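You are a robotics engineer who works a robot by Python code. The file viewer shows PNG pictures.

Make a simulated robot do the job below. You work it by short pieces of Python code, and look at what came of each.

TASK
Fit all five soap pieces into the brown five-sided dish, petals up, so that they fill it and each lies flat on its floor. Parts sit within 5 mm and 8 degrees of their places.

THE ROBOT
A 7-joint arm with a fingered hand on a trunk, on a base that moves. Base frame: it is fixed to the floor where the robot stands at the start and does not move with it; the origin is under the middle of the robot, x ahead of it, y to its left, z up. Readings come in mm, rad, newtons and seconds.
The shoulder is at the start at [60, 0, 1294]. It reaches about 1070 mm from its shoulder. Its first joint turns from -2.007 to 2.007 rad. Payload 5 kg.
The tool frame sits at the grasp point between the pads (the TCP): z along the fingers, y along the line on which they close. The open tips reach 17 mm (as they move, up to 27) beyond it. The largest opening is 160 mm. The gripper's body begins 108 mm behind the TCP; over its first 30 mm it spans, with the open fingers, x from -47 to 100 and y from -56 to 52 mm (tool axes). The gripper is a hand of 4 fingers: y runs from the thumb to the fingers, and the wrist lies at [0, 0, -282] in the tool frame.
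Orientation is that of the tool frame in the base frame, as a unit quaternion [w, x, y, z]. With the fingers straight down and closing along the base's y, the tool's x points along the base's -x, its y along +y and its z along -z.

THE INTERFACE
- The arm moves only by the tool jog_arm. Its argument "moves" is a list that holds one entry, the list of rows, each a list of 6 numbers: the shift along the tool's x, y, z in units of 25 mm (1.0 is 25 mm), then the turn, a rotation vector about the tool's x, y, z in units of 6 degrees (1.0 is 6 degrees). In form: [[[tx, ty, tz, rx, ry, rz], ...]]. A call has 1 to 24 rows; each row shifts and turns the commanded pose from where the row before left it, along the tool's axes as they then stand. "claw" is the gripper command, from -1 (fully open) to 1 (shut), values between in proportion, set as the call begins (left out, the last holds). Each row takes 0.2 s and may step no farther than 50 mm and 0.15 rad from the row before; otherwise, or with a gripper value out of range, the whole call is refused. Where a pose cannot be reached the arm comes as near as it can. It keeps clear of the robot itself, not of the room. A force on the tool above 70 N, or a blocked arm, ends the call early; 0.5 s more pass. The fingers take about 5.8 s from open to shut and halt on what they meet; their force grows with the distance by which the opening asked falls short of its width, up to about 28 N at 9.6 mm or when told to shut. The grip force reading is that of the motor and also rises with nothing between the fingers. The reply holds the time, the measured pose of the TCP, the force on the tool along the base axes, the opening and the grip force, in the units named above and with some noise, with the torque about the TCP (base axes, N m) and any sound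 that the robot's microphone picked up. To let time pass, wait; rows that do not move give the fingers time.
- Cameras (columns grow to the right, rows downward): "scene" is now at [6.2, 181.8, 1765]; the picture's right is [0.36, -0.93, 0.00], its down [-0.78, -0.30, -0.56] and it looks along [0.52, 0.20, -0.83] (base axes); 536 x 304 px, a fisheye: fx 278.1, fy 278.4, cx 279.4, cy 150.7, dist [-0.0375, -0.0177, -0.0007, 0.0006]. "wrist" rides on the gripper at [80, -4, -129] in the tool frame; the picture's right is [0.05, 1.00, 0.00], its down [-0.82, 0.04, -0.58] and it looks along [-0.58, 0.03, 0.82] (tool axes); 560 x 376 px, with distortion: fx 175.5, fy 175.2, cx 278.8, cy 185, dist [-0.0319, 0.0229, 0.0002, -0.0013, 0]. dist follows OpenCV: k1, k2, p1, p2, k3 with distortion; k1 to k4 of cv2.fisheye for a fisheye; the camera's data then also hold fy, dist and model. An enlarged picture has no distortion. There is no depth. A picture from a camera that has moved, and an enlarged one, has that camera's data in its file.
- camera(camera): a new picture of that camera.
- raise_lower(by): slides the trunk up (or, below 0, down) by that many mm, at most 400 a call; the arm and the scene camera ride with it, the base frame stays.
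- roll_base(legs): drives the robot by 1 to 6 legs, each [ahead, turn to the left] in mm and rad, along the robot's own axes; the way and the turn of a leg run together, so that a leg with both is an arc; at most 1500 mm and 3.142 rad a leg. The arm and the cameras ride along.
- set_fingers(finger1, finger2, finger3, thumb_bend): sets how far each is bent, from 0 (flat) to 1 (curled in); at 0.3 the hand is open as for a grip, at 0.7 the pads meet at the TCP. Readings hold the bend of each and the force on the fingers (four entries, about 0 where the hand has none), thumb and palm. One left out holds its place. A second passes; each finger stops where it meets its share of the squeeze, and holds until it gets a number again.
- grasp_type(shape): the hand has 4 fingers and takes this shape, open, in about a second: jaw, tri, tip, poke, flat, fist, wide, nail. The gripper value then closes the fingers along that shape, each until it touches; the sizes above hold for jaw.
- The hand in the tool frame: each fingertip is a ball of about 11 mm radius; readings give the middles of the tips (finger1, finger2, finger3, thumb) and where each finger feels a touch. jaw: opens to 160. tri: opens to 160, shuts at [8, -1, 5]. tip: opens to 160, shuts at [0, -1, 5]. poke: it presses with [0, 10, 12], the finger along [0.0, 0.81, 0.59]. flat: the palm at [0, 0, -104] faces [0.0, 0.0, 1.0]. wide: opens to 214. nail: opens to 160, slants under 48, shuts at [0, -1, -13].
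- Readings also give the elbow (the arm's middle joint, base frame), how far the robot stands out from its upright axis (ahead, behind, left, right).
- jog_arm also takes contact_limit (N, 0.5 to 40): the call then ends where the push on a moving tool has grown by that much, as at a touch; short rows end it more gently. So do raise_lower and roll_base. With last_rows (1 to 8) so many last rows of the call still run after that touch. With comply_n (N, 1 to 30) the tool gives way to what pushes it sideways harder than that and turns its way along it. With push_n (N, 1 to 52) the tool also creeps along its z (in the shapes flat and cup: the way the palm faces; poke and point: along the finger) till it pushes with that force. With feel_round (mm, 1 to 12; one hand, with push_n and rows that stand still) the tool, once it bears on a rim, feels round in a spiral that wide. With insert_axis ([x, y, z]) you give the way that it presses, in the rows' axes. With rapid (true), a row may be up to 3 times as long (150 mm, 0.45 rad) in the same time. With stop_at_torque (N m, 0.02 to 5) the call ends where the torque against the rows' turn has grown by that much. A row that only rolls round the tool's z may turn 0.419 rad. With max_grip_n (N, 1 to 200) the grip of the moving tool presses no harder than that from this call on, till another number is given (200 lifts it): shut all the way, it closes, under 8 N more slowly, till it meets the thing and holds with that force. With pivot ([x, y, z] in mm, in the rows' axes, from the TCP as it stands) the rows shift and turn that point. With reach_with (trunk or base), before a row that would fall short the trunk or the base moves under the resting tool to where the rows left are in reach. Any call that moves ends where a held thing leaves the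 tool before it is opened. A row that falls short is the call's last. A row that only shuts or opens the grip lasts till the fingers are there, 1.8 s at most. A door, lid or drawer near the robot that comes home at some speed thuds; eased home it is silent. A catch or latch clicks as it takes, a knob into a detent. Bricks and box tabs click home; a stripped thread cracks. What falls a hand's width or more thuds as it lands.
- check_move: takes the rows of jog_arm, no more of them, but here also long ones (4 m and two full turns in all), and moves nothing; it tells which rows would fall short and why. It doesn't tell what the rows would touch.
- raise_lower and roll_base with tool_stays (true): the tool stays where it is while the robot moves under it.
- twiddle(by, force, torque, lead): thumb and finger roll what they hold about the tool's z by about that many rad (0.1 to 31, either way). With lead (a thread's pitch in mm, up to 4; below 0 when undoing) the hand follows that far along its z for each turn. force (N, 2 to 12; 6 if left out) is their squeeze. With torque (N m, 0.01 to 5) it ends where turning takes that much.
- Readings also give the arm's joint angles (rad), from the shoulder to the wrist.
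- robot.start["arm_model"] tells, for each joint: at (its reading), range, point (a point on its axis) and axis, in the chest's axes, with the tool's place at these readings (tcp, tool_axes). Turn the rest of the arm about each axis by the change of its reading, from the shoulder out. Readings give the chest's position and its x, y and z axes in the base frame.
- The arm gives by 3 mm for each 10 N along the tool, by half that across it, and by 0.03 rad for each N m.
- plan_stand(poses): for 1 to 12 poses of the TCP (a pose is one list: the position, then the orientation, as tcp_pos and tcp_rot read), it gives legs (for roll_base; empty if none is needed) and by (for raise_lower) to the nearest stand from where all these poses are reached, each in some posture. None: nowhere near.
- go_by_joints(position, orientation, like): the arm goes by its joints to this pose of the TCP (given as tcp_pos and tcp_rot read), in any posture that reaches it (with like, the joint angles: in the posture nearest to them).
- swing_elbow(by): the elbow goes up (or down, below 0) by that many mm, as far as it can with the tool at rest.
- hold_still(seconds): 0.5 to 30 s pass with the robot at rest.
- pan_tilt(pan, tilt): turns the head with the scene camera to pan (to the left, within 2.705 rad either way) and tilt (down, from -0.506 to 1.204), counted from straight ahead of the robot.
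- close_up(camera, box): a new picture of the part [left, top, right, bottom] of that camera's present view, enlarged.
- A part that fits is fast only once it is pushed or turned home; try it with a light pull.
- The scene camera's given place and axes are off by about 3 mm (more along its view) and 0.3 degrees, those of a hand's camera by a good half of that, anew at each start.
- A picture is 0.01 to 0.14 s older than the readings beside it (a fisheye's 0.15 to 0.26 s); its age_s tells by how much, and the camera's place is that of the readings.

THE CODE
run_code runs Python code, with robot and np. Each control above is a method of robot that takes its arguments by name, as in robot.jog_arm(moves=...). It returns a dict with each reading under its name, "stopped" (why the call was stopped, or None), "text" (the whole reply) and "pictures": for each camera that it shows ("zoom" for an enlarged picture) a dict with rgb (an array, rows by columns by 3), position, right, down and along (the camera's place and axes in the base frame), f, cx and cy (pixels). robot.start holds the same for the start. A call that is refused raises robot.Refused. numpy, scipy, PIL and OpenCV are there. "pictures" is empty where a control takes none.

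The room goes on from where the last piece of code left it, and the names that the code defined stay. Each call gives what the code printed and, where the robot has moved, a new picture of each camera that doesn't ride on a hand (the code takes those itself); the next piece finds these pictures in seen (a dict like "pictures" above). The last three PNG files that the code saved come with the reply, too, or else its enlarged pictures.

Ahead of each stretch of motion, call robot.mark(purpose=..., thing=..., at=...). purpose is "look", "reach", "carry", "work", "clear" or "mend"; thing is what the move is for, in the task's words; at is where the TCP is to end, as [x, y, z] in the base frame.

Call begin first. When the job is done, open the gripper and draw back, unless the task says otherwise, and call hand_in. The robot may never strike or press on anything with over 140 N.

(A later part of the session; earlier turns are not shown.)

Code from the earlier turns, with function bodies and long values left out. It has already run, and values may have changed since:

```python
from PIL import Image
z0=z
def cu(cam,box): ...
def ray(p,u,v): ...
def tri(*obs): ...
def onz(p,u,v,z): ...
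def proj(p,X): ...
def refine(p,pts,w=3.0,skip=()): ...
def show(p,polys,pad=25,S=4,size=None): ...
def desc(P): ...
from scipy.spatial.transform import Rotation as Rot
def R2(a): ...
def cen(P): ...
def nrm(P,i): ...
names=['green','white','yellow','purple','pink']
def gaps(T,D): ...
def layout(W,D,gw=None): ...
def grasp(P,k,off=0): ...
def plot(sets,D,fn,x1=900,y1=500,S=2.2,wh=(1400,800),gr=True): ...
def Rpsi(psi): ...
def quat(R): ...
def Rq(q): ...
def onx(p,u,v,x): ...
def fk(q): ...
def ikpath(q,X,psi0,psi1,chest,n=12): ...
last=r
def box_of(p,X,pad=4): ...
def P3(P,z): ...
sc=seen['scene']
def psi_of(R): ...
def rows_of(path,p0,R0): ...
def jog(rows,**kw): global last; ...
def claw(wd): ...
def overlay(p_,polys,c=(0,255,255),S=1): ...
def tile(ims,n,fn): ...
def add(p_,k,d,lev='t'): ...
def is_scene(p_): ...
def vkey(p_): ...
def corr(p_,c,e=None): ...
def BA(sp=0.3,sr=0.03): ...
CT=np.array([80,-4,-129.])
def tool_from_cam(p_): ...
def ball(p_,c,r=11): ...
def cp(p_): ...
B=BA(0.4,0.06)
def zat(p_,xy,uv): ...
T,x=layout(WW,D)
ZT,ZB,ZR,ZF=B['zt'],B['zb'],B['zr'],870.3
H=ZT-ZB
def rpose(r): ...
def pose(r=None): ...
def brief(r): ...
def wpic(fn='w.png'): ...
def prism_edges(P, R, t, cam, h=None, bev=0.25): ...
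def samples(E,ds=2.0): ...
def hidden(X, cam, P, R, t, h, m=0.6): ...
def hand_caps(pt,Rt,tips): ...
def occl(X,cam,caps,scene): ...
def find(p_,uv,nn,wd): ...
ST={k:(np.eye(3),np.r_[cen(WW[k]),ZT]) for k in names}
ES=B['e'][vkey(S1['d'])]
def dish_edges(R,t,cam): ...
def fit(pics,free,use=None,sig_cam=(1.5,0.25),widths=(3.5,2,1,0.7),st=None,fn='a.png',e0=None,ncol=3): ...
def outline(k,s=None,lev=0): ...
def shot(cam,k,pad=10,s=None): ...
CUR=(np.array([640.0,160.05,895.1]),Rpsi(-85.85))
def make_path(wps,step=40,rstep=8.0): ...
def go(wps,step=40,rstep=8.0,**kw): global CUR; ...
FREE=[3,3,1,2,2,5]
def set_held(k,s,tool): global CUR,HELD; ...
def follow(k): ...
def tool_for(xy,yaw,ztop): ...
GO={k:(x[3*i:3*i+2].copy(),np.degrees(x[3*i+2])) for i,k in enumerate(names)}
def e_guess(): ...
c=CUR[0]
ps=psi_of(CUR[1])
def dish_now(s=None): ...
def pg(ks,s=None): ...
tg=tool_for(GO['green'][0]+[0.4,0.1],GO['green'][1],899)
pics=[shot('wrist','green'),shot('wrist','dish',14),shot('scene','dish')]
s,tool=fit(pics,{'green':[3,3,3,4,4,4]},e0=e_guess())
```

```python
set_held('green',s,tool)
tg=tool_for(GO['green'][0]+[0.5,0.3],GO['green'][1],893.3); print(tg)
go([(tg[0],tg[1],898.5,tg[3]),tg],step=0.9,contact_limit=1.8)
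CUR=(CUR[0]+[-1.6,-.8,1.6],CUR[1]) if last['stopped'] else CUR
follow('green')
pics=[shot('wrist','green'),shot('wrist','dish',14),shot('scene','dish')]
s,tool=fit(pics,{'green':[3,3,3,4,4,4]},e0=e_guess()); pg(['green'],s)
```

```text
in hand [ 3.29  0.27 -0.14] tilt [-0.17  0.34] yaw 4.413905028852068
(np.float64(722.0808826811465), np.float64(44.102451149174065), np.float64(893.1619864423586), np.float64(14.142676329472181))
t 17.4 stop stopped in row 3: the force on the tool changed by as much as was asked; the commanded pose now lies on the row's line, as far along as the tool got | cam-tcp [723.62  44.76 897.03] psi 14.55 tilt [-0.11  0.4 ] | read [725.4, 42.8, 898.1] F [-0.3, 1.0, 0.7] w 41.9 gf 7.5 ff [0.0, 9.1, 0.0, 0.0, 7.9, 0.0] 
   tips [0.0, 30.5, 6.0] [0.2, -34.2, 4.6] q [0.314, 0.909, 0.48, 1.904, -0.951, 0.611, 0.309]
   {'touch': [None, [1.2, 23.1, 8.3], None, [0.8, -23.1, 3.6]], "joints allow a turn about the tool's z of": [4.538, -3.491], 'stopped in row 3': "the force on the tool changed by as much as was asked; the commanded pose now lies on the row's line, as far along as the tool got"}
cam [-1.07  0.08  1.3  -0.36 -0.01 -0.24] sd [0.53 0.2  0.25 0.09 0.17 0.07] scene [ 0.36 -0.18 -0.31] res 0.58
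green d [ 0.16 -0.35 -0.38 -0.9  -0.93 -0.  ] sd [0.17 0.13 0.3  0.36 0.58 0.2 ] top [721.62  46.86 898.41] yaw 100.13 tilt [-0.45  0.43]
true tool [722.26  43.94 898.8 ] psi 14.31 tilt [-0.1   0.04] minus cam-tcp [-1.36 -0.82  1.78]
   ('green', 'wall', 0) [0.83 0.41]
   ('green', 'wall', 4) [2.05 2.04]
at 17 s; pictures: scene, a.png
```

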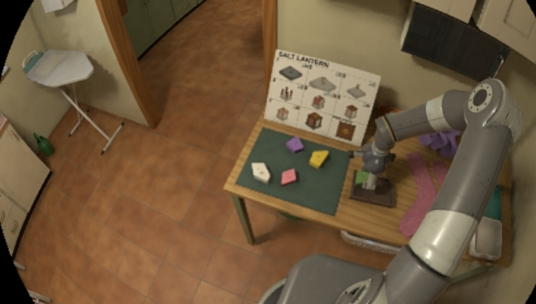

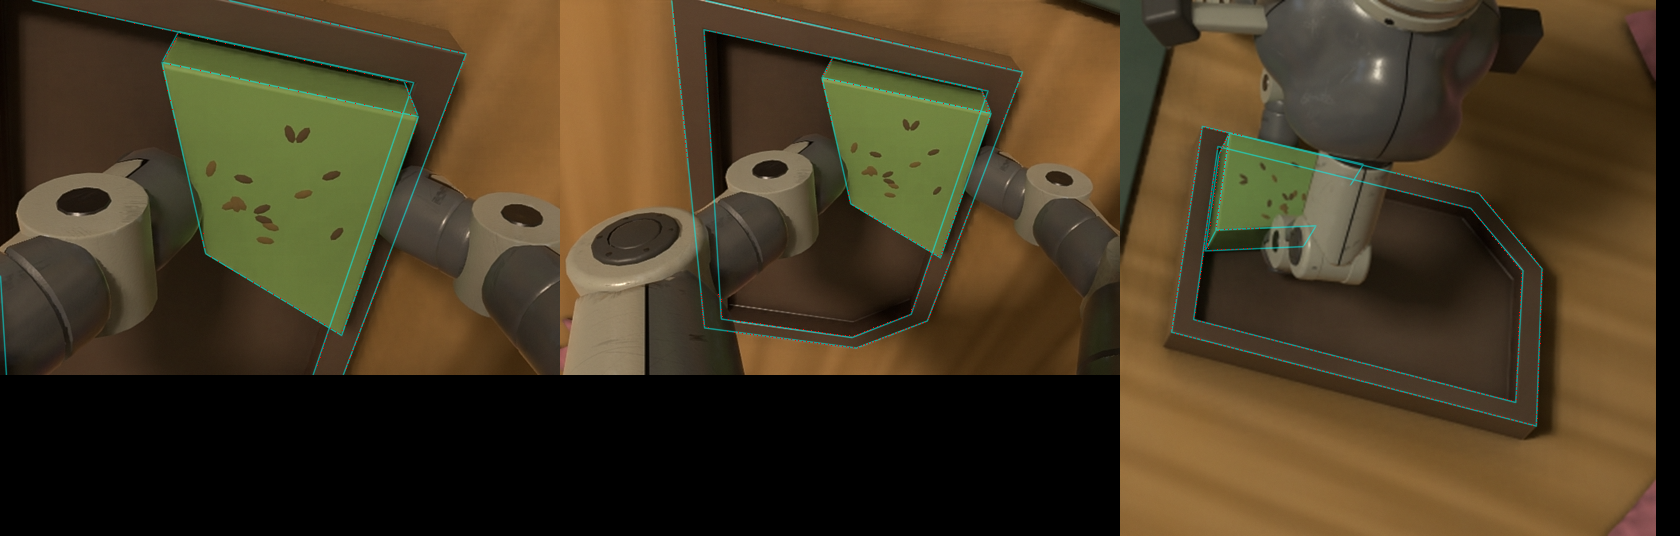

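```python
set_held('green',s,tool)
robot.mark(purpose='clear',thing='green soap piece',at=[722,44,930])
jog([[0,0,-0.7/25,0,0,0],[0]*6,[0]*6],claw=claw(56)); CUR=(CUR[0]+[0,0,.7],CUR[1])
def flat(k,z):
    R,t=ST[k]; ST[k]=(Rot.from_euler('z',np.arctan2(R[1,0],R[0,0])).as_matrix(),np.r_[t[:2],z])
flat('green',ZF+H)
pics=[shot('wrist','green'),shot('wrist','dish',14),shot('scene','dish')]
s,tool=fit(pics,{'green':[3,3,3,4,4,4],'dish':[1,1,.01,.01,.01,1]},e0=e_guess()); pg(['green'],s)
```

```text
in hand [2.99 0.09 0.4 ] tilt [ 0.59 -0.41] yaw 4.179331737089849
t 19.3 stop None | cam-tcp [723.28  46.14 897.79] psi 14.34 tilt [-0.14  0.43] | read [723.5, 45.6, 898.5] F [-0.4, 0.2, 0.7] w 55.7 gf 0.1 ff [0.1, 0.0, 0.0, 0.0, 0.0, 0.0] 
   tips [0.0, 38.5, 5.7] [0.3, -39.7, 3.1] q [0.314, 0.908, 0.482, 1.904, -0.949, 0.614, 0.309]
   {'mean force': [0.16, -0.14, 0.19], "joints allow a turn about the tool's z of": [4.538, -3.491]}
cam [-1.44 -0.37  1.44 -0.37  0.01  0.03] sd [0.73 0.59 0.25 0.08 0.17 0.09] scene [ 0.33 -0.05 -0.33] res 0.55
green d [-0.31  1.04  1.95 -0.45  0.35  0.35] sd [0.59 0.58 0.29 0.4  0.59 0.2 ] top [721.3   47.9  894.89] yaw 100.48 tilt [0.34 0.45]
dish d [-0.01  0.16 -0.   -0.   -0.    0.08] sd [0.58 0.57 0.01 0.01 0.01 0.07] top [698.6   -0.58 882.07] yaw 0.08 tilt [-0.  0.]
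true tool [721.87  44.96 899.71] psi 14.37 tilt [-0.14  0.06] minus cam-tcp [-1.41 -1.18  1.92]
   ('green', 'wall', 0) [1.44 0.71]
   ('green', 'wall', 4) [1.32 1.05]
at 19 s; pictures: scene, a.png
```

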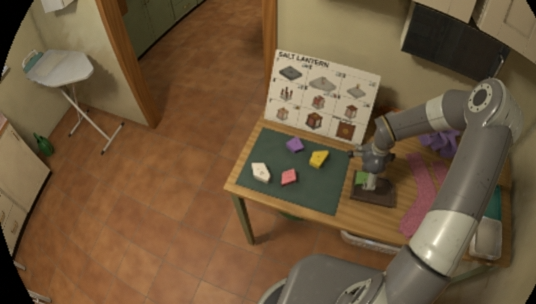

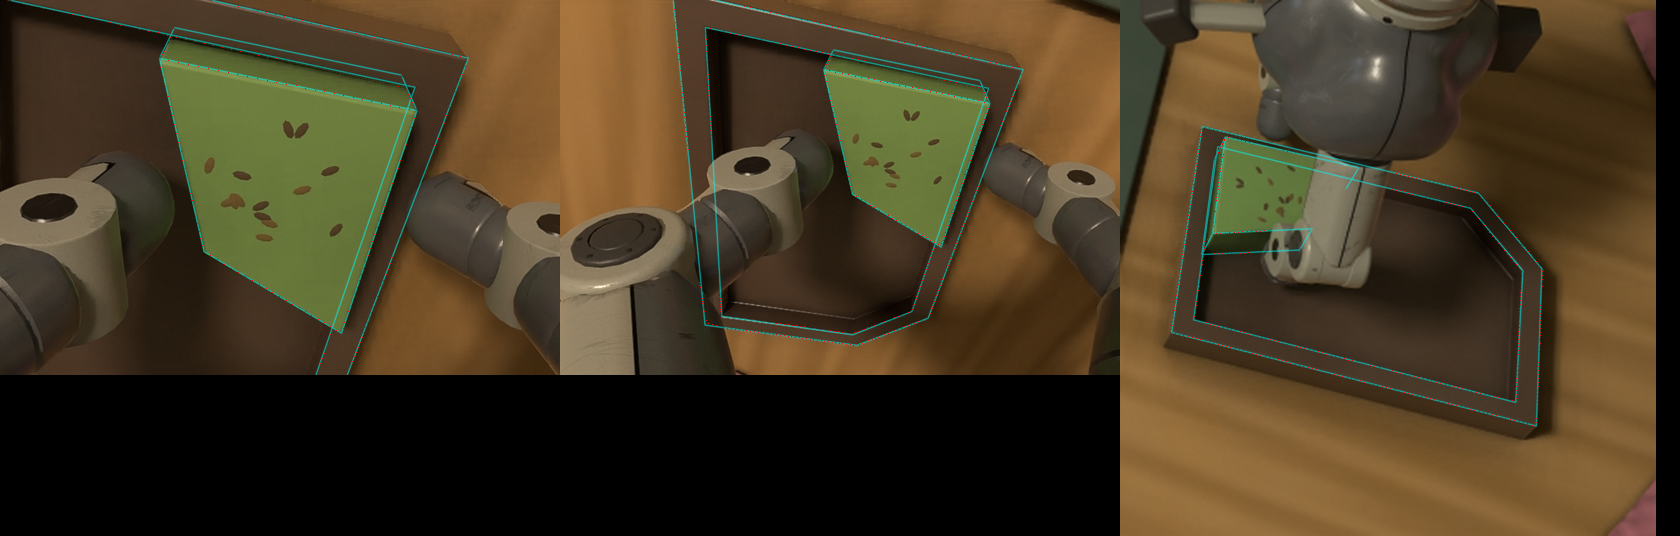

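```python
ZF=ZB; ST['green']=s['green']; flat('green',ZT); CUR=(tool[0],Rpsi(psi_of(tool[1])))
def reach(k,wd,zg=896,off=0):
    g=grasp(outline(k)[:,:2],k,off); c=CUR[0]; ps=psi_of(CUR[1]); m=g['mid']; d=m-c[:2]; d/=np.linalg.norm(d)
    robot.mark(purpose='reach',thing=k+' soap piece',at=[*map(float,m),zg])
    go([(c[0],c[1],max(c[2],918),ps),(*(c[:2]+12*d),935,ps+np.sign(g['psi']-ps)*3),(*(m-12*d),935,g['psi']),(*m,918,g['psi']),(*m,zg,g['psi'])],step=[12,20,40,20,10],rstep=8,claw=claw(wd))
    return g
g=reach('white',68); print(g)
w=wpic()
pics=[shot('wrist','white'),shot('wrist','pink'),shot('scene','white')]
s,tool=fit(pics,{},e0=e_guess())
```

```text
t 22.8 stop None | cam-tcp [615.74 415.24 895.63] psi -50.49 tilt [-0.4   0.41] | read [616.2, 414.2, 895.7] F [-0.1, -0.1, 0.6] w 67.3 gf 0.0 ff [0.1, 0.0, 0.0, 0.0, 0.0, 0.0] 
   tips [0.1, 43.8, 6.2] [0.1, -45.8, 4.0] q [-0.585, 0.96, 0.293, 1.663, -0.602, 0.677, 1.831]
   {"joints allow a turn about the tool's z of": [2.618, -5.061]}
{'mid': array([614.71, 414.02]), 'psi': np.float64(-50.562073172114744), 'w': np.float64(50.609994021505756), 'A': array([591.64, 442.06]), 'B': array([637.77, 385.98]), 'a': array([597.58, 432.8 ]), 'b': array([629.83, 393.59])}
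cam [-0.74 -0.94  1.14 -0.17  0.09  0.11] sd [0.49 0.38 0.49 0.15 0.2  0.1 ] scene [ 0.47  0.47 -0.41] res 0.59
true tool [614.91 413.79 897.02] psi -50.38 tilt [-0.48  0.24] minus cam-tcp [-0.83 -1.45  1.4 ]
at 23 s; pictures: scene, w.png, a.png
```

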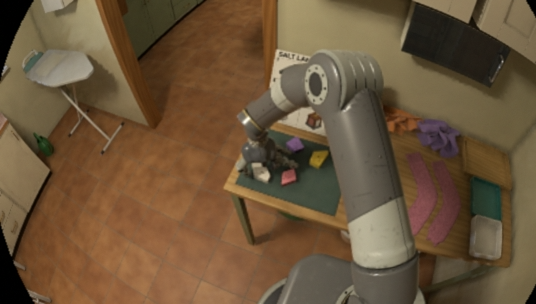

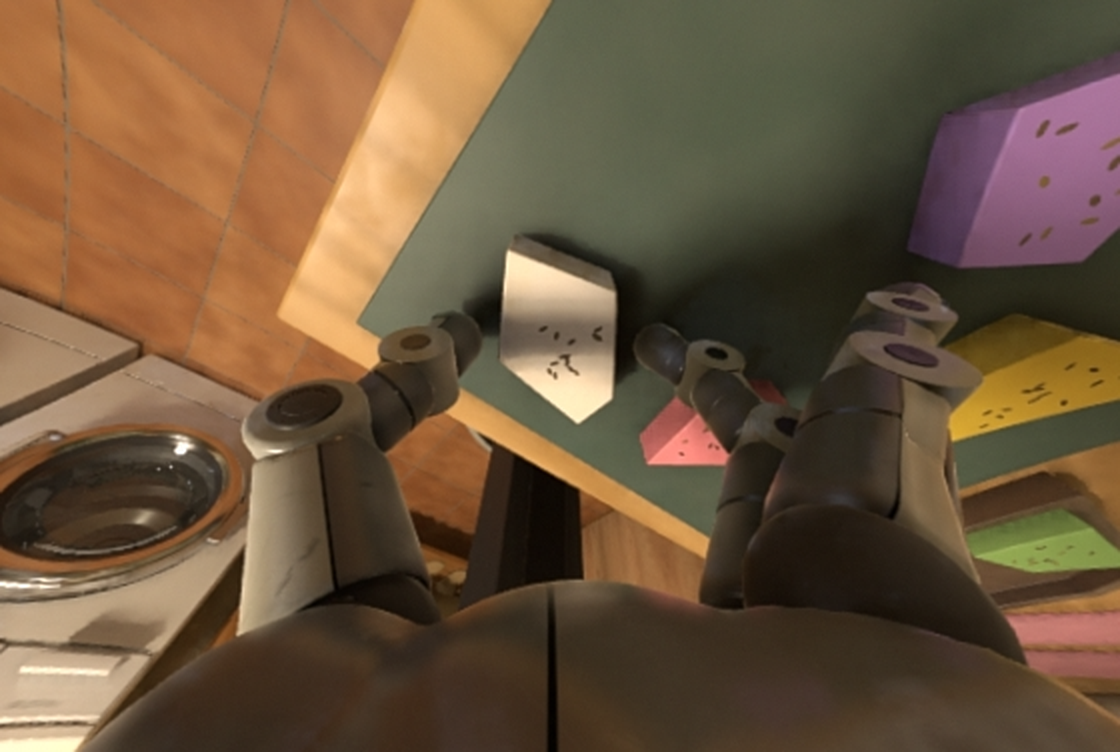

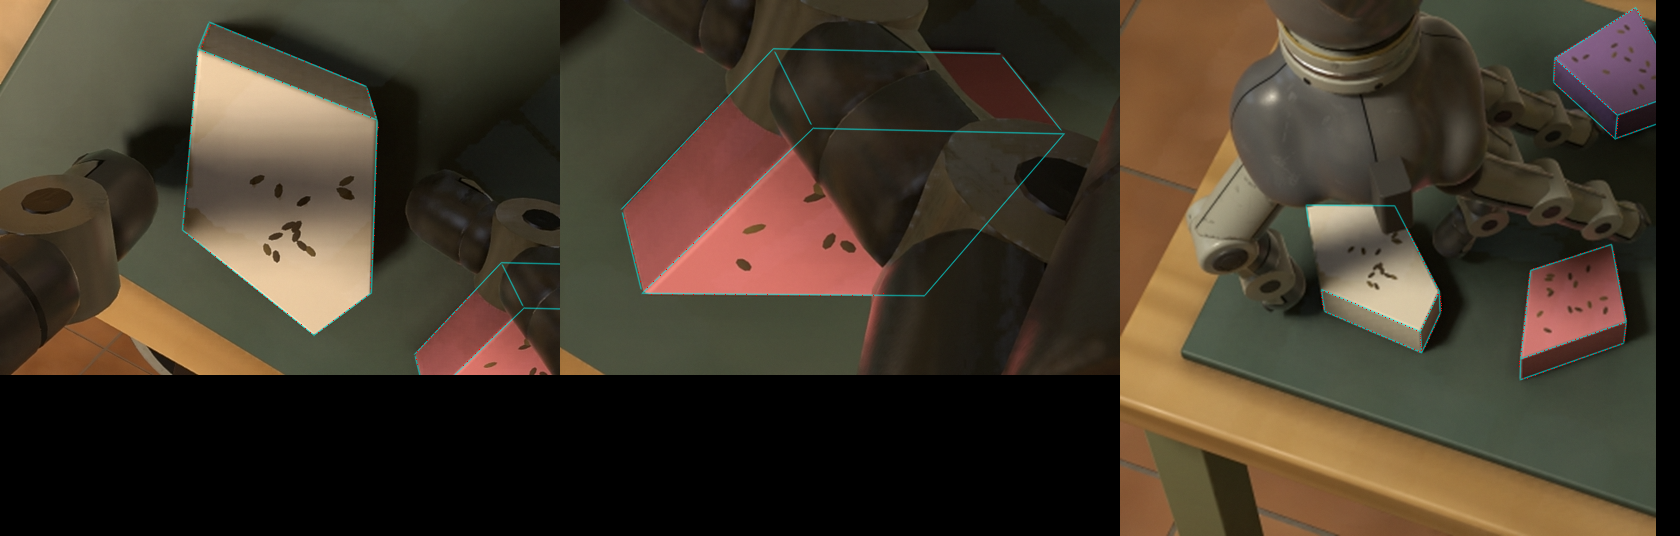

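```python
CUR=(tool[0],Rpsi(psi_of(tool[1])))
jog([[0]*6],claw=1,max_grip_n=8)
pics=[shot('wrist','white'),shot('wrist','pink'),cu('wrist',[440,20,560,140]),shot('scene','white')]
s,tool=fit(pics,{'white':FREE},e0=e_guess(),ncol=2); set_held('white',s,tool)
```

```text
t 24.5 stop None | cam-tcp [615.94 415.08 895.54] psi -50.45 tilt [-0.36  0.36] | read [616.5, 414.1, 895.6] F [-0.7, 0.0, 0.5] w 46.3 gf 8.2 ff [0.1, 7.1, 1.5, 0.0, 7.2, 0.0] 
   tips [0.1, 32.9, 6.3] [-0.6, -36.5, 3.5] q [-0.586, 0.96, 0.293, 1.663, -0.604, 0.677, 1.831]
   {'mean force': [0.03, 0.14, 0.25], 'touch': [None, [-1.0, 25.3, 6.0], [-31.6, 114.5, 2.8], [-0.7, -26.0, 5.7]], "joints allow a turn about the tool's z of": [2.618, -5.061]}
cam [-0.81 -1.74  1.25 -0.06  0.01 -0.06] sd [0.5  0.42 0.45 0.16 0.1  0.09] scene [ 0.29  0.16 -0.42] res 0.54
white d [ 0.29 -0.84 -0.01 -0.11 -0.22 -0.24] sd [0.2  0.18 0.36 0.54 0.41 0.22] top [615.2  410.89 894.81] yaw -0.24 tilt [-0.22  0.12]
true tool [615.05 413.28 896.85] psi -50.52 tilt [-0.37  0.3 ] minus cam-tcp [-0.89 -1.8   1.31]
in hand [-1.4   1.96  2.03] tilt [-0.19 -0.7 ] yaw 39.71988917699637
at 25 s; pictures: scene, a.png
```

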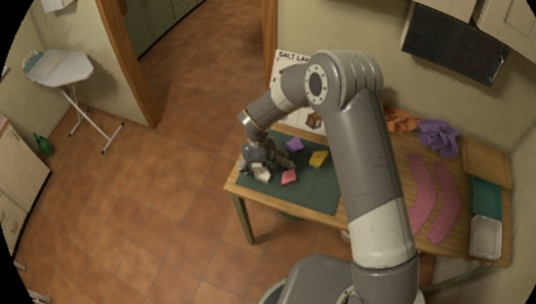

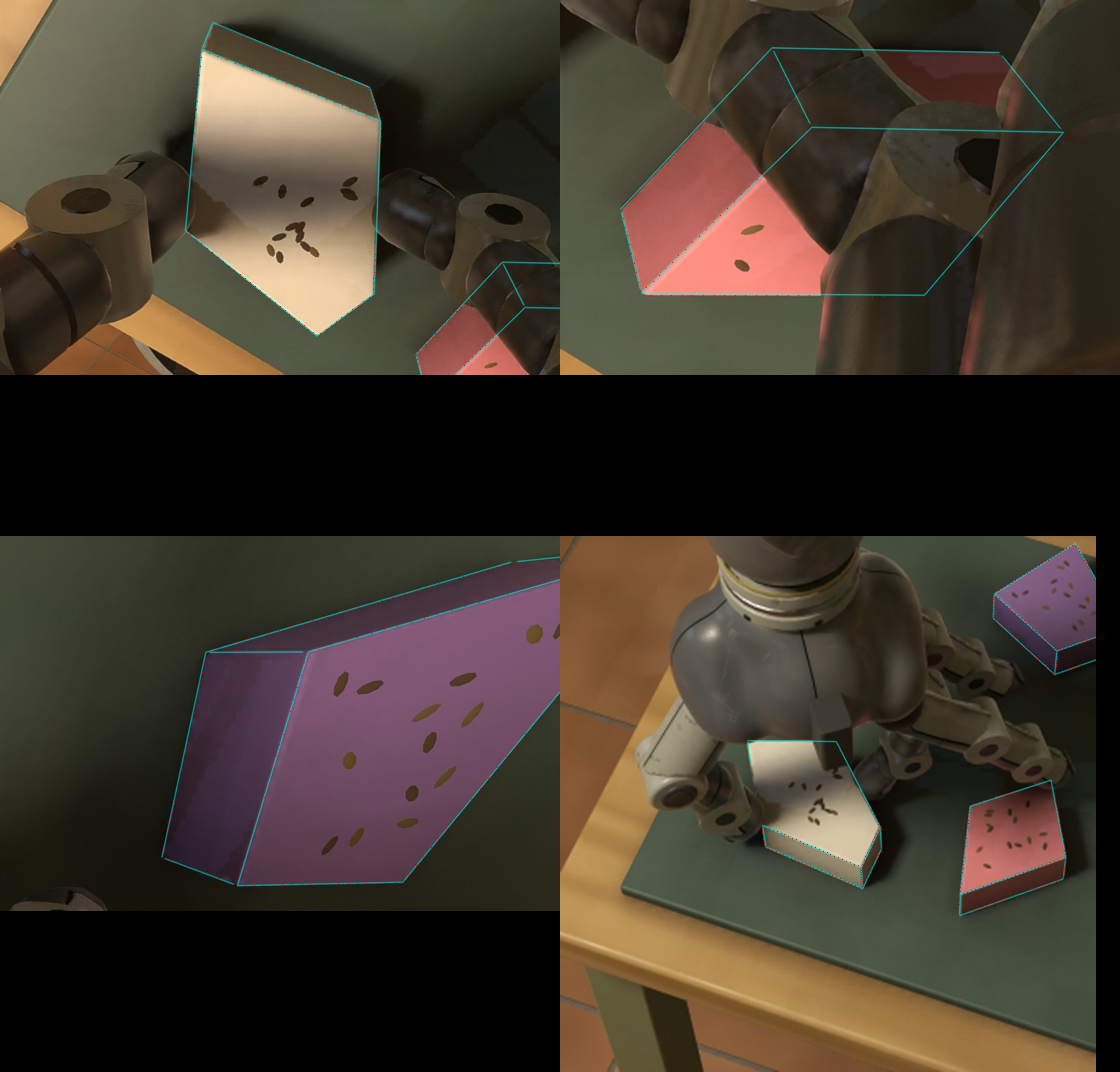

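```python
print(last['fingertips'])
def carry(k,off,ztop,zc=935):
    tg=tool_for(GO[k][0]+off,GO[k][1],ztop); c=CUR[0]; ps=psi_of(CUR[1]); m=np.array(tg[:2]); d=m-c[:2]; d/=np.linalg.norm(d); print(np.array(tg))
    fin=tool_for(GO[k][0],GO[k][1],ZT+3)
    robot.mark(purpose='carry',thing=k+' soap piece',at=[float(v) for v in fin[:3]])
    go([(c[0],c[1],c[2]+8,ps),(c[0],c[1],zc-10,ps),(*(c[:2]+12*d),zc,ps+np.sign(tg[3]-ps)*3),(*(m-14*d),zc,tg[3]),(*m,zc-8,tg[3]),tg],step=[8,14,18,35,14,9],rstep=7.5)
    follow(k)
def look(k,extra={},fr=[3,3,3,4,4,4],**kw):
    global pics
    pics=[shot('wrist',k,16),shot('wrist','dish',14),shot('scene','dish')]
    return fit(pics,{k:fr,**extra},e0=e_guess(),**kw)
carry('white',[-4,-1.5],ZR+H+4)
s,tool=look('white',{'green':[.5,.5,.3,.01,.01,.5]}); pg(['green','white'],s)
```

```text
[[29.7, 106.0, 0.7], [0.1, 32.9, 6.3], [-29.7, 114.0, -5.6], [-0.6, -36.5, 3.5]]
[720.   -18.21 910.74  -1.86]
t 28.8 stop None | cam-tcp [721.21 -16.94 907.51] psi -1.72 tilt [-0.08  0.06] | read [723.5, -17.6, 907.4] F [-0.6, -0.1, -1.4] w 46.2 gf 8.2 ff [0.0, 7.2, 0.0, 0.1, 7.2, 0.0] 
   tips [0.1, 32.9, 6.3] [-0.6, -36.5, 3.5] q [0.403, 0.866, 0.44, 1.923, -0.871, 0.597, 0.421]
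   {'touch': [None, [-1.0, 25.2, 5.4], None, [-0.5, -26.4, 5.3]], "joints allow a turn about the tool's z of": [4.363, -3.491]}
cam [-0.81 -0.4   1.68 -0.3   0.11 -0.06] sd [0.54 0.32 0.21 0.1  0.17 0.08] scene [ 0.49 -0.1  -0.47] res 0.57
white d [ 0.2   0.24 -1.29 -0.43  0.74  0.09] sd [0.18 0.14 0.33 0.35 0.59 0.18] top [722.11 -19.43 907.42] yaw 48.51 tilt [0.03 0.26]
green d [ 0.04 -0.46  0.11 -0.   -0.    0.05] sd [0.13 0.13 0.2  0.01 0.01 0.17] top [721.35  47.45 894.93] yaw 100.54 tilt [-0.  0.]
true tool [720.09 -18.02 909.62] psi -1.78 tilt [-0.19 -0.24] minus cam-tcp [-1.13 -1.08  2.1 ]
   ('white', 'wall', 0) [5.17 5.1 ]
   ('white', 'wall', 1) [3.49 3.64]
   ('green', 'wall', 0) [1.4  0.52]
   ('green', 'wall', 4) [1.49 1.1 ]
   ('white', 'green') [5.33 4.66]
at 29 s; pictures: scene, a.png
```

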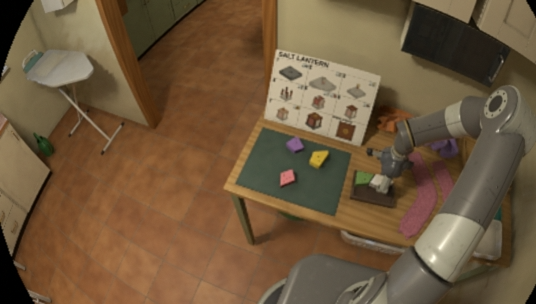

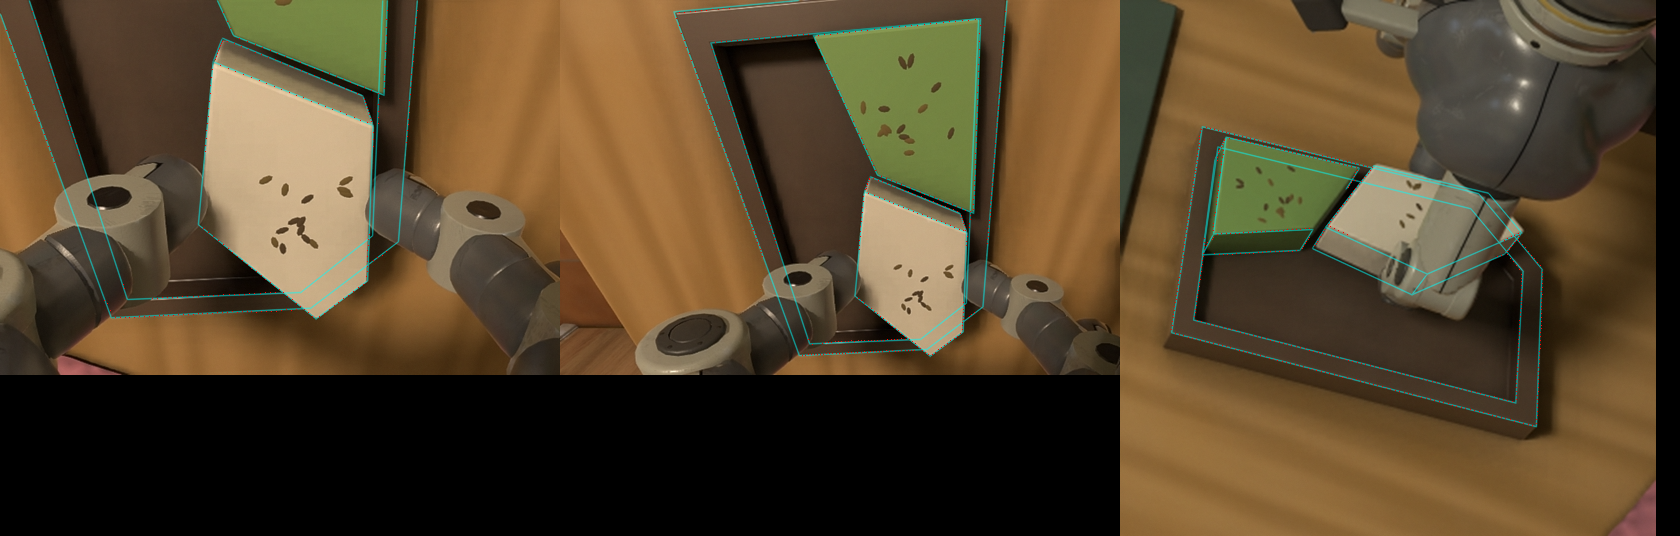

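```python
ST['green']=s['green']; set_held('white',s,tool)
def lower(k,off1,off2,ztool=899.2,z1=902.5,lim=3):
    global CUR
    a=tool_for(GO[k][0]+off1,GO[k][1],z1); b=list(tool_for(GO[k][0]+off2,GO[k][1],z1)); b[2]=ztool
    e=CUR[0]-pose()[0]
    go([a,b],step=[3.5,2.2],contact_limit=lim)
    if last['stopped']: CUR=(CUR[0]+e,CUR[1])
    follow(k)
lower('white',[-1.5,-0.3],[0.3,0.2])
s,tool=look('white',{'green':[.5,.5,.3,.01,.01,.5]}); pg(['green','white'],s); print(GO['white'])
```

```text
in hand [-1.34  2.08  2.19] tilt [ 0.02 -0.15] yaw 39.70592815268702
t 30.2 stop None | cam-tcp [725.07 -16.53 897.77] psi -1.80 tilt [-0.1   0.03] | read [726.3, -17.6, 898.2] F [0.1, 0.3, -0.5] w 46.2 gf 8.0 ff [0.0, 7.2, 0.0, 0.0, 7.2, 0.0] 
   tips [0.1, 32.9, 6.3] [-0.6, -36.5, 3.5] q [0.389, 0.89, 0.426, 1.904, -0.876, 0.586, 0.431]
   {'touch': [None, [-1.1, 24.4, 5.7], None, [-1.5, -25.8, 4.8]], "joints allow a turn about the tool's z of": [4.363, -3.665]}
cam [-1.36  0.46  1.51 -0.32  0.04 -0.05] sd [0.47 0.28 0.2  0.09 0.16 0.08] scene [ 0.41 -0.24 -0.48] res 0.55
white d [-0.66 -0.26  0.36 -0.53  0.35  0.04] sd [0.15 0.14 0.25 0.29 0.56 0.17] top [725.55 -18.23 897.36] yaw 48.47 tilt [0.2  0.55]
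green d [ 0.02  0.03 -0.05 -0.    0.    0.04] sd [0.12 0.13 0.2  0.01 0.01 0.16] top [721.36  47.47 894.88] yaw 100.58 tilt [-0.  0.]
true tool [723.55 -16.78 899.72] psi -1.84 tilt [-0.14 -0.29] minus cam-tcp [-1.52 -0.25  1.95]
   ('white', 'wall', 0) [1.7  1.68]
   ('white', 'wall', 1) [1.71 1.87]
   ('green', 'wall', 0) [1.4  0.47]
   ('green', 'wall', 4) [1.49 1.05]
   ('white', 'green') [3.18 2.44]
(array([725.91, -18.17]), np.float64(48.420955874011554))
at 30 s; pictures: scene, a.png
```

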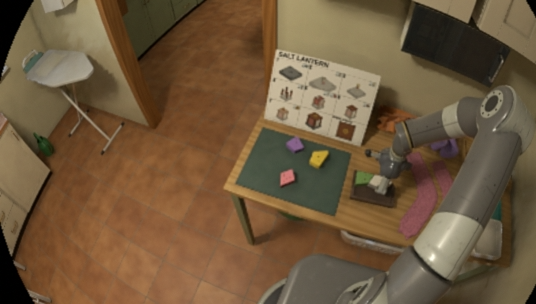

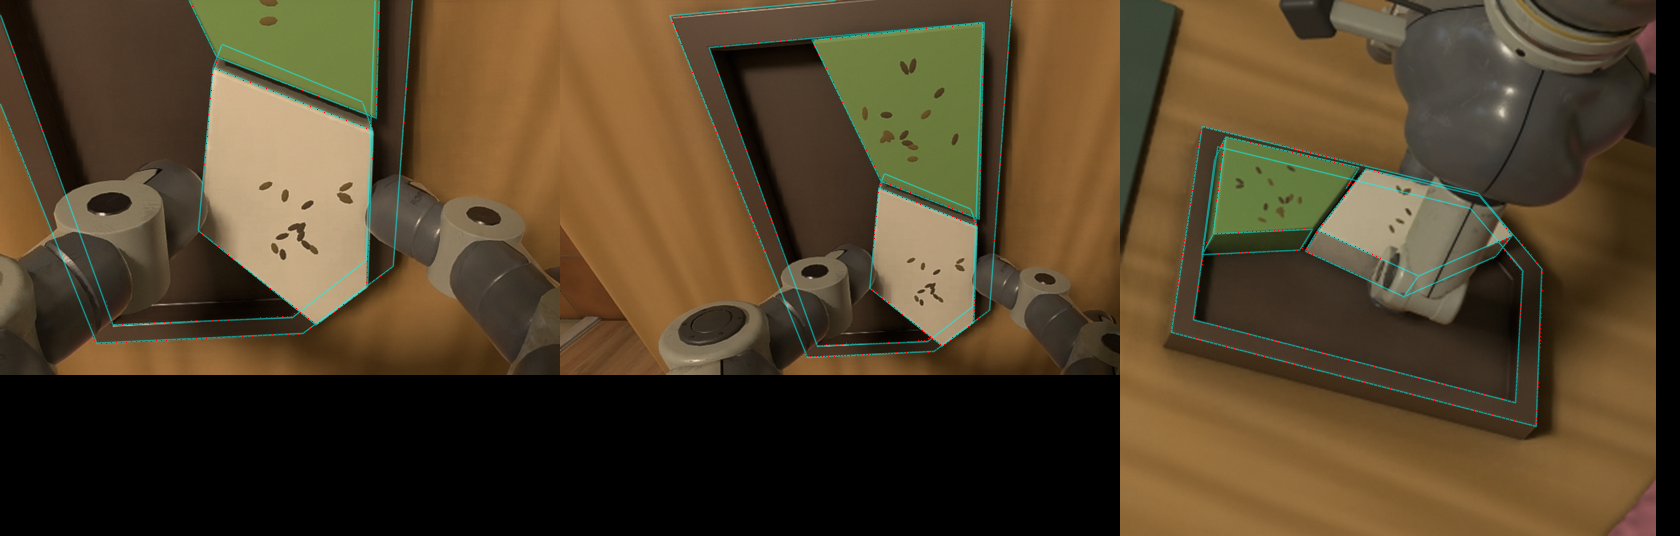

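```python
ST['green']=s['green']; set_held('white',s,tool)
c=CUR[0]; go([(c[0]+0.9,c[1]+0.6,c[2]-0.4,psi_of(CUR[1]))])
def release(k,wd):
    robot.mark(purpose='clear',thing=k+' soap piece',at=[float(CUR[0][0]),float(CUR[0][1]),930])
    jog([[0]*6],claw=claw(wd)); follow(k); flat(k,ZT)
release('white',59)
s,tool=look('white',{'green':[.5,.5,.3,.01,.01,.5]}); pg(['green','white'],s)
```

```text
in hand [-1.37  2.06  2.36] tilt [0.26 0.05] yaw 39.690698597396015
t 30.6 stop None | cam-tcp [725.07 -16.4  897.44] psi -1.80 tilt [-0.1   0.04] | read [726.3, -17.4, 897.9] F [0.2, -0.7, -1.3] w 46.2 gf 7.9 ff [0.0, 7.3, 0.0, 0.0, 7.2, 0.0] 
   tips [0.1, 32.9, 6.3] [-0.6, -36.5, 3.5] q [0.387, 0.892, 0.426, 1.904, -0.876, 0.586, 0.431]
   {'touch': [None, [-1.2, 25.0, 5.7], None, [-1.3, -25.4, 4.7]], "joints allow a turn about the tool's z of": [4.363, -3.665]}
t 32.1 stop None | cam-tcp [726.88 -14.76 897.88] psi -1.73 tilt [-0.04  0.01] | read [726.6, -16.5, 897.6] F [1.0, -0.5, -1.1] w 58.8 gf 0.0 ff [0.0, 0.1, 0.0, 0.1, 0.0, 0.0] 
   tips [0.0, 39.8, 6.1] [0.2, -41.9, 4.1] q [0.386, 0.892, 0.426, 1.904, -0.876, 0.586, 0.433]
   {'mean force': [-0.14, 0.24, 0.09], "joints allow a turn about the tool's z of": [4.363, -3.665]}
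cam [-2.54 -0.62  0.75 -0.27  0.15 -0.05] sd [0.44 0.28 0.19 0.09 0.15 0.07] scene [ 0.4  -0.2  -0.49] res 0.54
white d [-0.79  0.1   0.32 -0.01  0.37  0.07] sd [0.13 0.14 0.24 0.29 0.53 0.16] top [725.66 -17.52 895.14] yaw 48.54 tilt [0.37 0.01]
green d [ 0.    0.03 -0.03 -0.    0.    0.06] sd [0.12 0.13 0.2  0.01 0.01 0.16] top [721.37  47.5  894.85] yaw 100.64 tilt [0. 0.]
true tool [723.93 -15.98 899.01] psi -1.79 tilt [-0.19 -0.26] minus cam-tcp [-2.95 -1.22  1.12]
   ('white', 'wall', 0) [1.61 1.52]
   ('white', 'wall', 1) [2.29 2.42]
   ('green', 'wall', 0) [1.43 0.42]
   ('green', 'wall', 4) [1.5 1. ]
   ('white', 'green') [2.36 1.62]
at 32 s; pictures: scene, a.png
```

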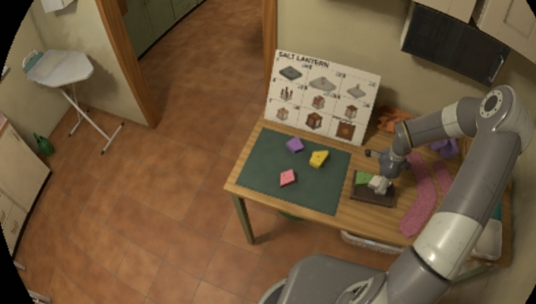

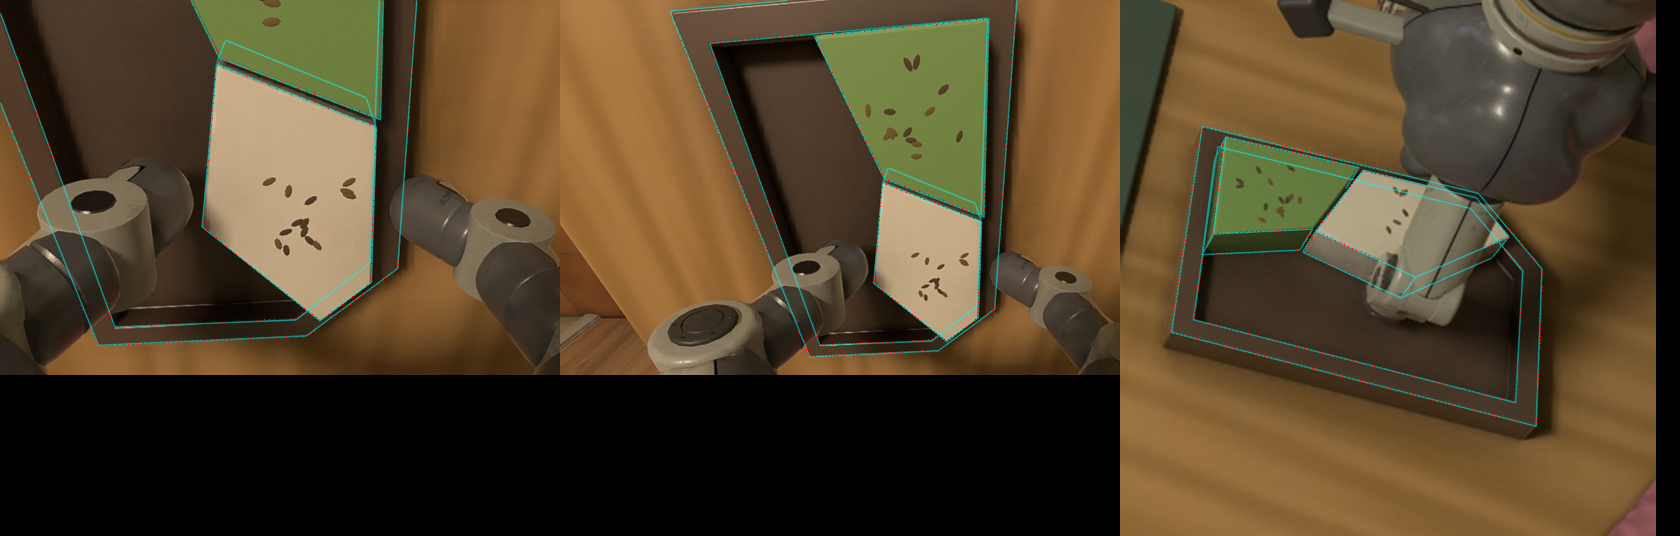

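```python
ST['green']=s['green']; ST['white']=s['white']; flat('white',ZT); CUR=(tool[0],Rpsi(psi_of(tool[1])))
zb=cu('scene',[255,40,390,150]); c0=corr(z0,B['cs']); c1=corr(zb,B['cs'],ES)
print('foot',onz(c0,88,129,865),onz(c0,370,203,865))
pa=corr(robot.start['pictures']['scene'],B['cs']); pb=corr(sc,B['cs'])
print('top',tri((pa,289,31),(pb,277,49)),tri((pa,383,53),(pb,380,75)))
g=grasp(outline('purple')[:,:2],'purple'); R=Rpsi(g['psi']); o=np.r_[g['mid'],897]
tp=[o+R@np.array(t) for t in ([30,124,-14],[-30,124,-14],[30,106,1],[-30,106,1],[0,46,6],[0,-48,4])]; print(np.array(tp))
Image.fromarray(overlay(c1,[ball(c1,t) for t in tp],S=2)).save('a.png')
```

```text
foot [871.02 504.45 865.  ] [877.68  85.47 865.  ]
top (array([1097.65,  536.47, 1070.91]), [np.float64(1.36034837640639), np.float64(1.3603483764065043)]) (array([1039.96,   94.41, 1120.52]), [np.float64(0.442740062276334), np.float64(0.44274006227635754)])
[[826.1  448.06 911.  ]
 [872.66 410.22 911.  ]
 [814.75 434.1  896.  ]
 [861.31 396.25 896.  ]
 [800.19 368.61 891.  ]
 [740.9  295.67 893.  ]]
at 32 s; pictures: a.png
```

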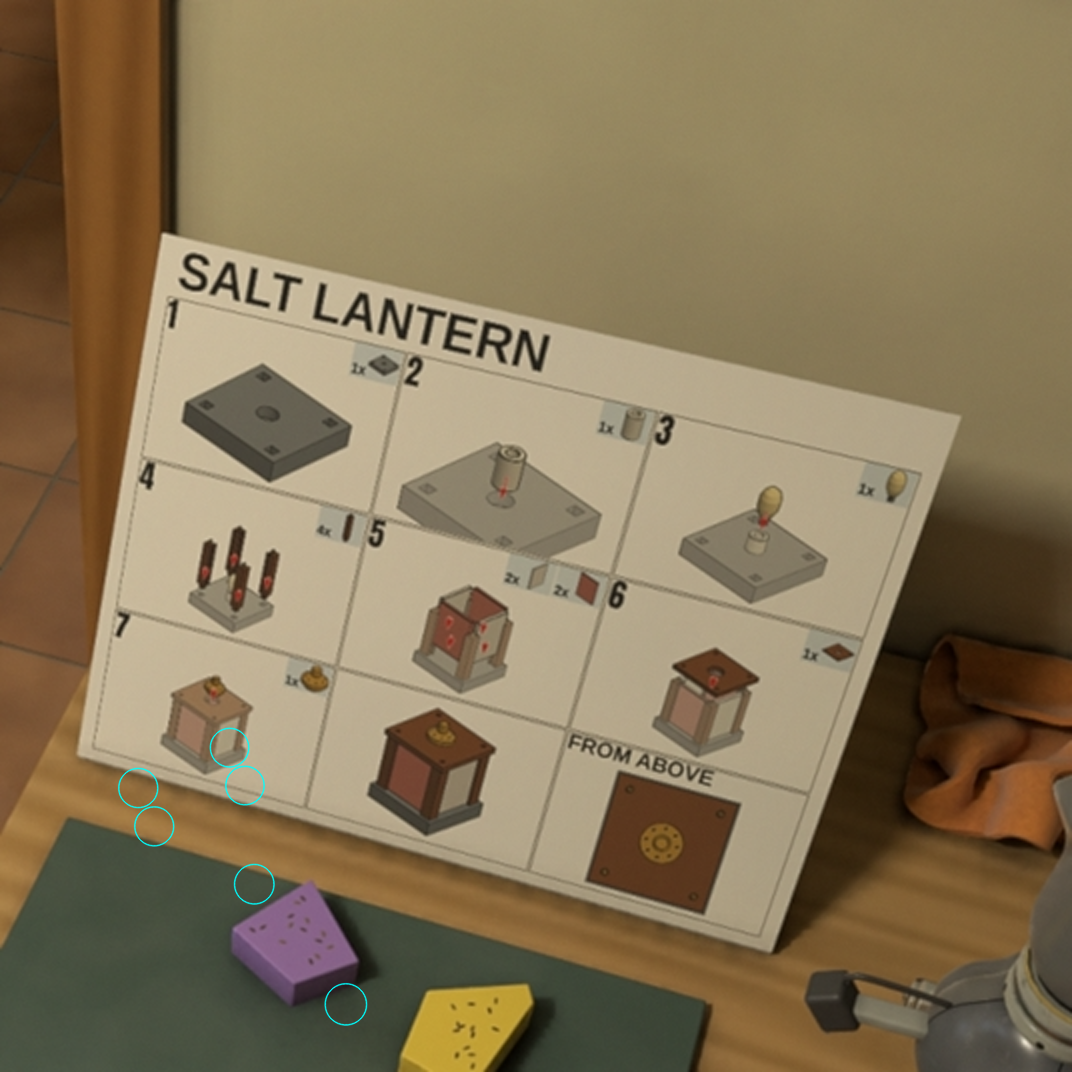

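```python
g=reach('purple',70,zg=896.3); print(g)
w=wpic()
pics=[shot('wrist','purple'),shot('wrist','yellow'),shot('scene','purple')]
s,tool=fit(pics,{},e0=e_guess())
```

```text
t 35.6 stop None | cam-tcp [772.29 332.56 895.03] psi 50.77 tilt [-0.36  0.21] | read [774.1, 331.9, 896.1] F [-0.7, -0.5, 0.3] w 69.3 gf 0.1 ff [0.0, 0.1, 0.0, 0.1, 0.0, 0.1] 
   tips [0.4, 45.4, 5.8] [-0.2, -48.2, 4.3] q [-0.159, 1.173, 0.616, 1.365, -1.045, 0.997, -0.145]
   {"joints allow a turn about the tool's z of": [4.538, -2.793]}
{'mid': array([771.17, 332.92]), 'psi': np.float64(50.89739952025629), 'w': np.float64(53.784842193140676), 'A': array([747.27, 303.51]), 'B': array([795.07, 362.32]), 'a': array([755.23, 311.11]), 'b': array([789.26, 352.98])}
cam [-1.21 -1.48  2.09 -0.21 -0.02  0.06] sd [0.51 0.33 0.49 0.12 0.2  0.1 ] scene [ 0.21  0.24 -0.14] res 0.62
true tool [771.17 330.67 897.32] psi 50.83 tilt [-0.34 -0.  ] minus cam-tcp [-1.12 -1.89  2.29]
at 36 s; pictures: scene, w.png, a.png
```

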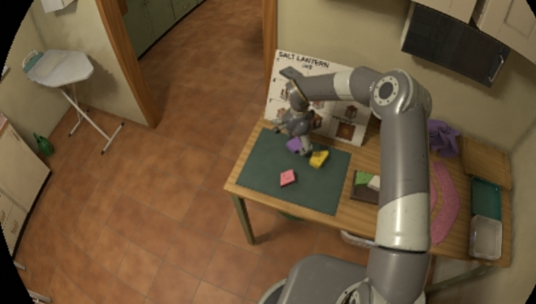

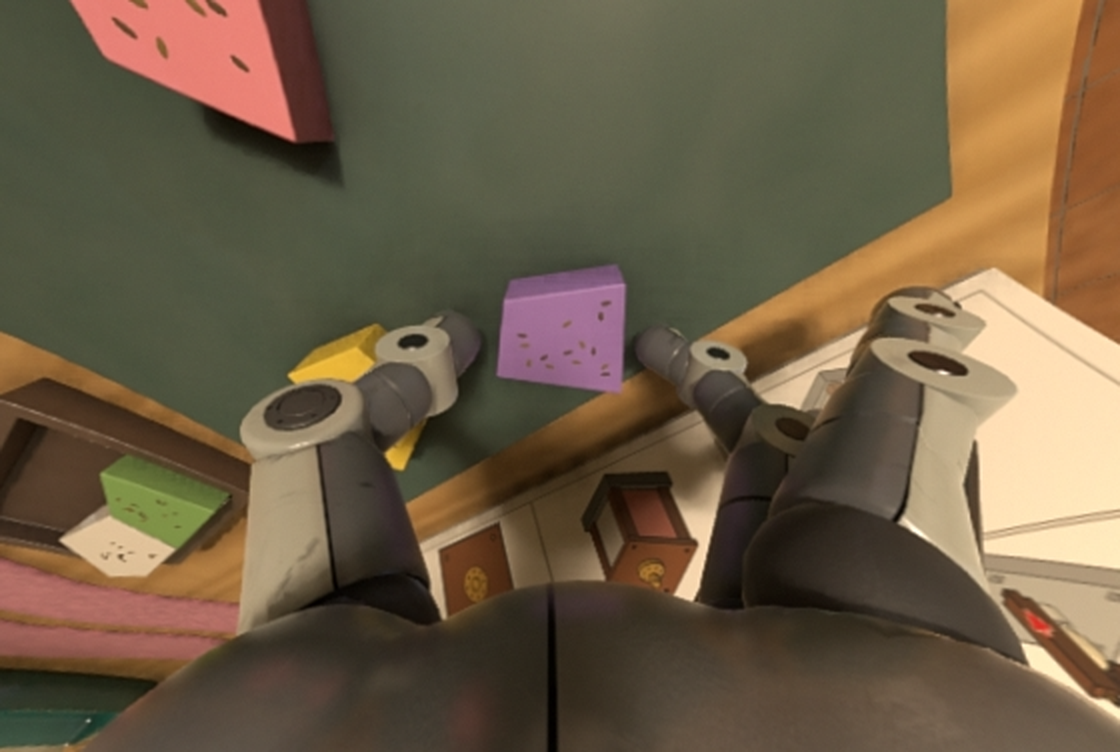

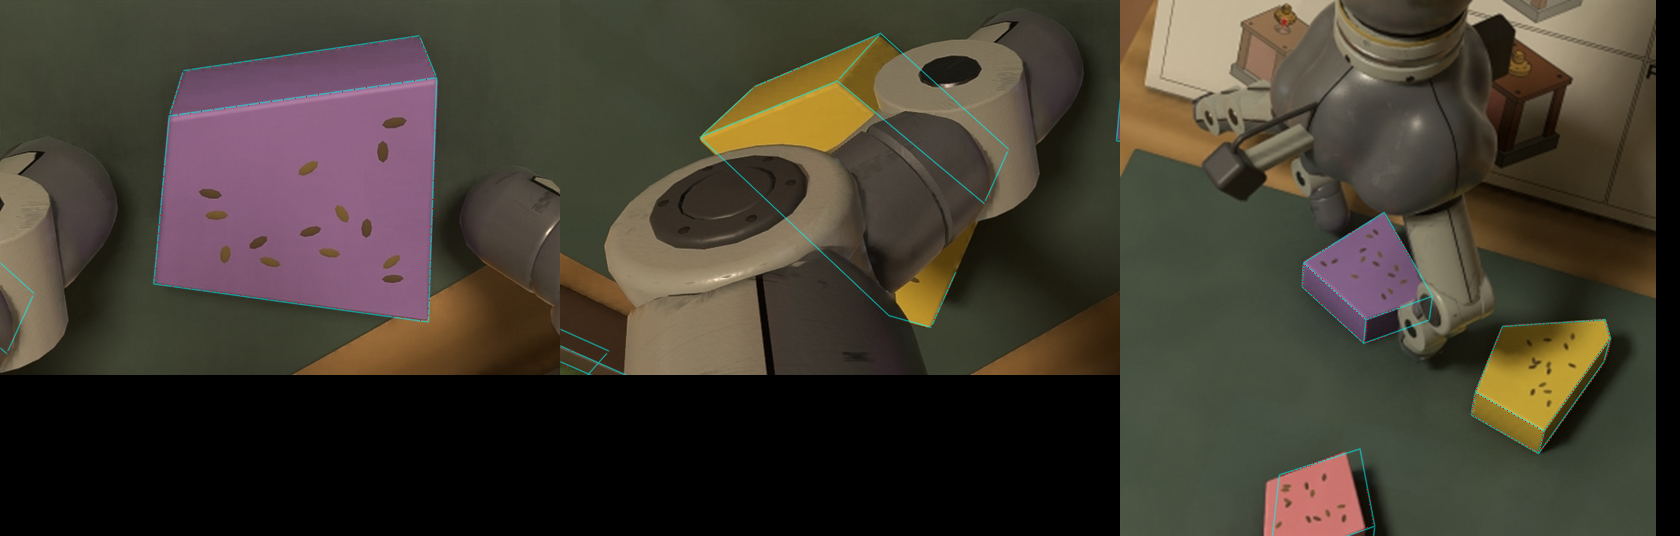

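```python
CUR=(tool[0],Rpsi(psi_of(tool[1])))
def close_at(g,zg=896.3,n=8):
    global CUR
    t=(np.r_[g['mid'],zg],Rpsi(g['psi'])); jog(rows_of([t],*CUR)+[[0]*6]*5,claw=1,max_grip_n=n); CUR=t
close_at(g)
ST['pink']=(ST['pink'][0],ST['pink'][1]+[-4,6,0])
s,_=fit([shot('scene','pink')],{'pink':[5,5,.01,.01,.01,5]},use=['pink','yellow'],fn='b.png'); ST['pink']=s['pink']
pics=[shot('wrist','purple'),cu('wrist',[20,0,180,90]),shot('scene','purple')]
s,tool=fit(pics,{'purple':FREE},e0=e_guess()); set_held('purple',s,tool)
```

```text
t 37.2 stop None | cam-tcp [772.14 335.84 894.47] psi 50.76 tilt [-0.24  0.2 ] | read [774.4, 334.9, 893.3] F [0.7, -0.1, 0.1] w 50.2 gf 7.8 ff [0.0, 7.2, 0.1, 0.0, 7.1, 0.0] 
   tips [0.2, 34.9, 5.7] [0.1, -38.2, 3.8] q [-0.162, 1.178, 0.614, 1.36, -1.045, 0.997, -0.145]
   {'mean force': [-0.04, 0.0, 0.05], 'touch': [None, [-1.8, 26.9, 5.9], None, [-0.6, -28.7, 4.0]], "joints allow a turn about the tool's z of": [4.538, -2.793]}
cam [0. 0. 0. 0. 0. 0.] sd [1.5  1.5  1.5  0.25 0.25 0.25] scene [ 0.28 -0.02 -0.19] res 0.62
pink d [-0.46 -2.11  0.   -0.   -0.    3.33] sd [0.25 0.19 0.01 0.01 0.01 0.37] top [625.17 314.24 894.82] yaw 3.33 tilt [-0.  0.]
true tool [772.14 335.84 894.47] psi 50.76 tilt [-0.24  0.2 ] minus cam-tcp [0. 0. 0.]
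cam [-0.67 -2.9   0.9  -0.16 -0.08 -0.02] sd [0.63 0.58 0.4  0.22 0.2  0.12] scene [ 0.13  0.   -0.16] res 0.60
purple d [ 0.51  0.17 -0.1  -0.29 -0.02  0.02] sd [0.28 0.28 0.46 0.71 0.5  0.41] top [773.77 333.45 894.72] yaw 0.02 tilt [-0.02  0.29]
true tool [771.65 332.57 895.59] psi 50.74 tilt [-0.16  0.04] minus cam-tcp [-0.49 -3.27  1.12]
in hand [-1.09  2.02  0.86] tilt [0.35 0.14] yaw 140.72171829707105
at 37 s; pictures: scene, b.png, a.png
```

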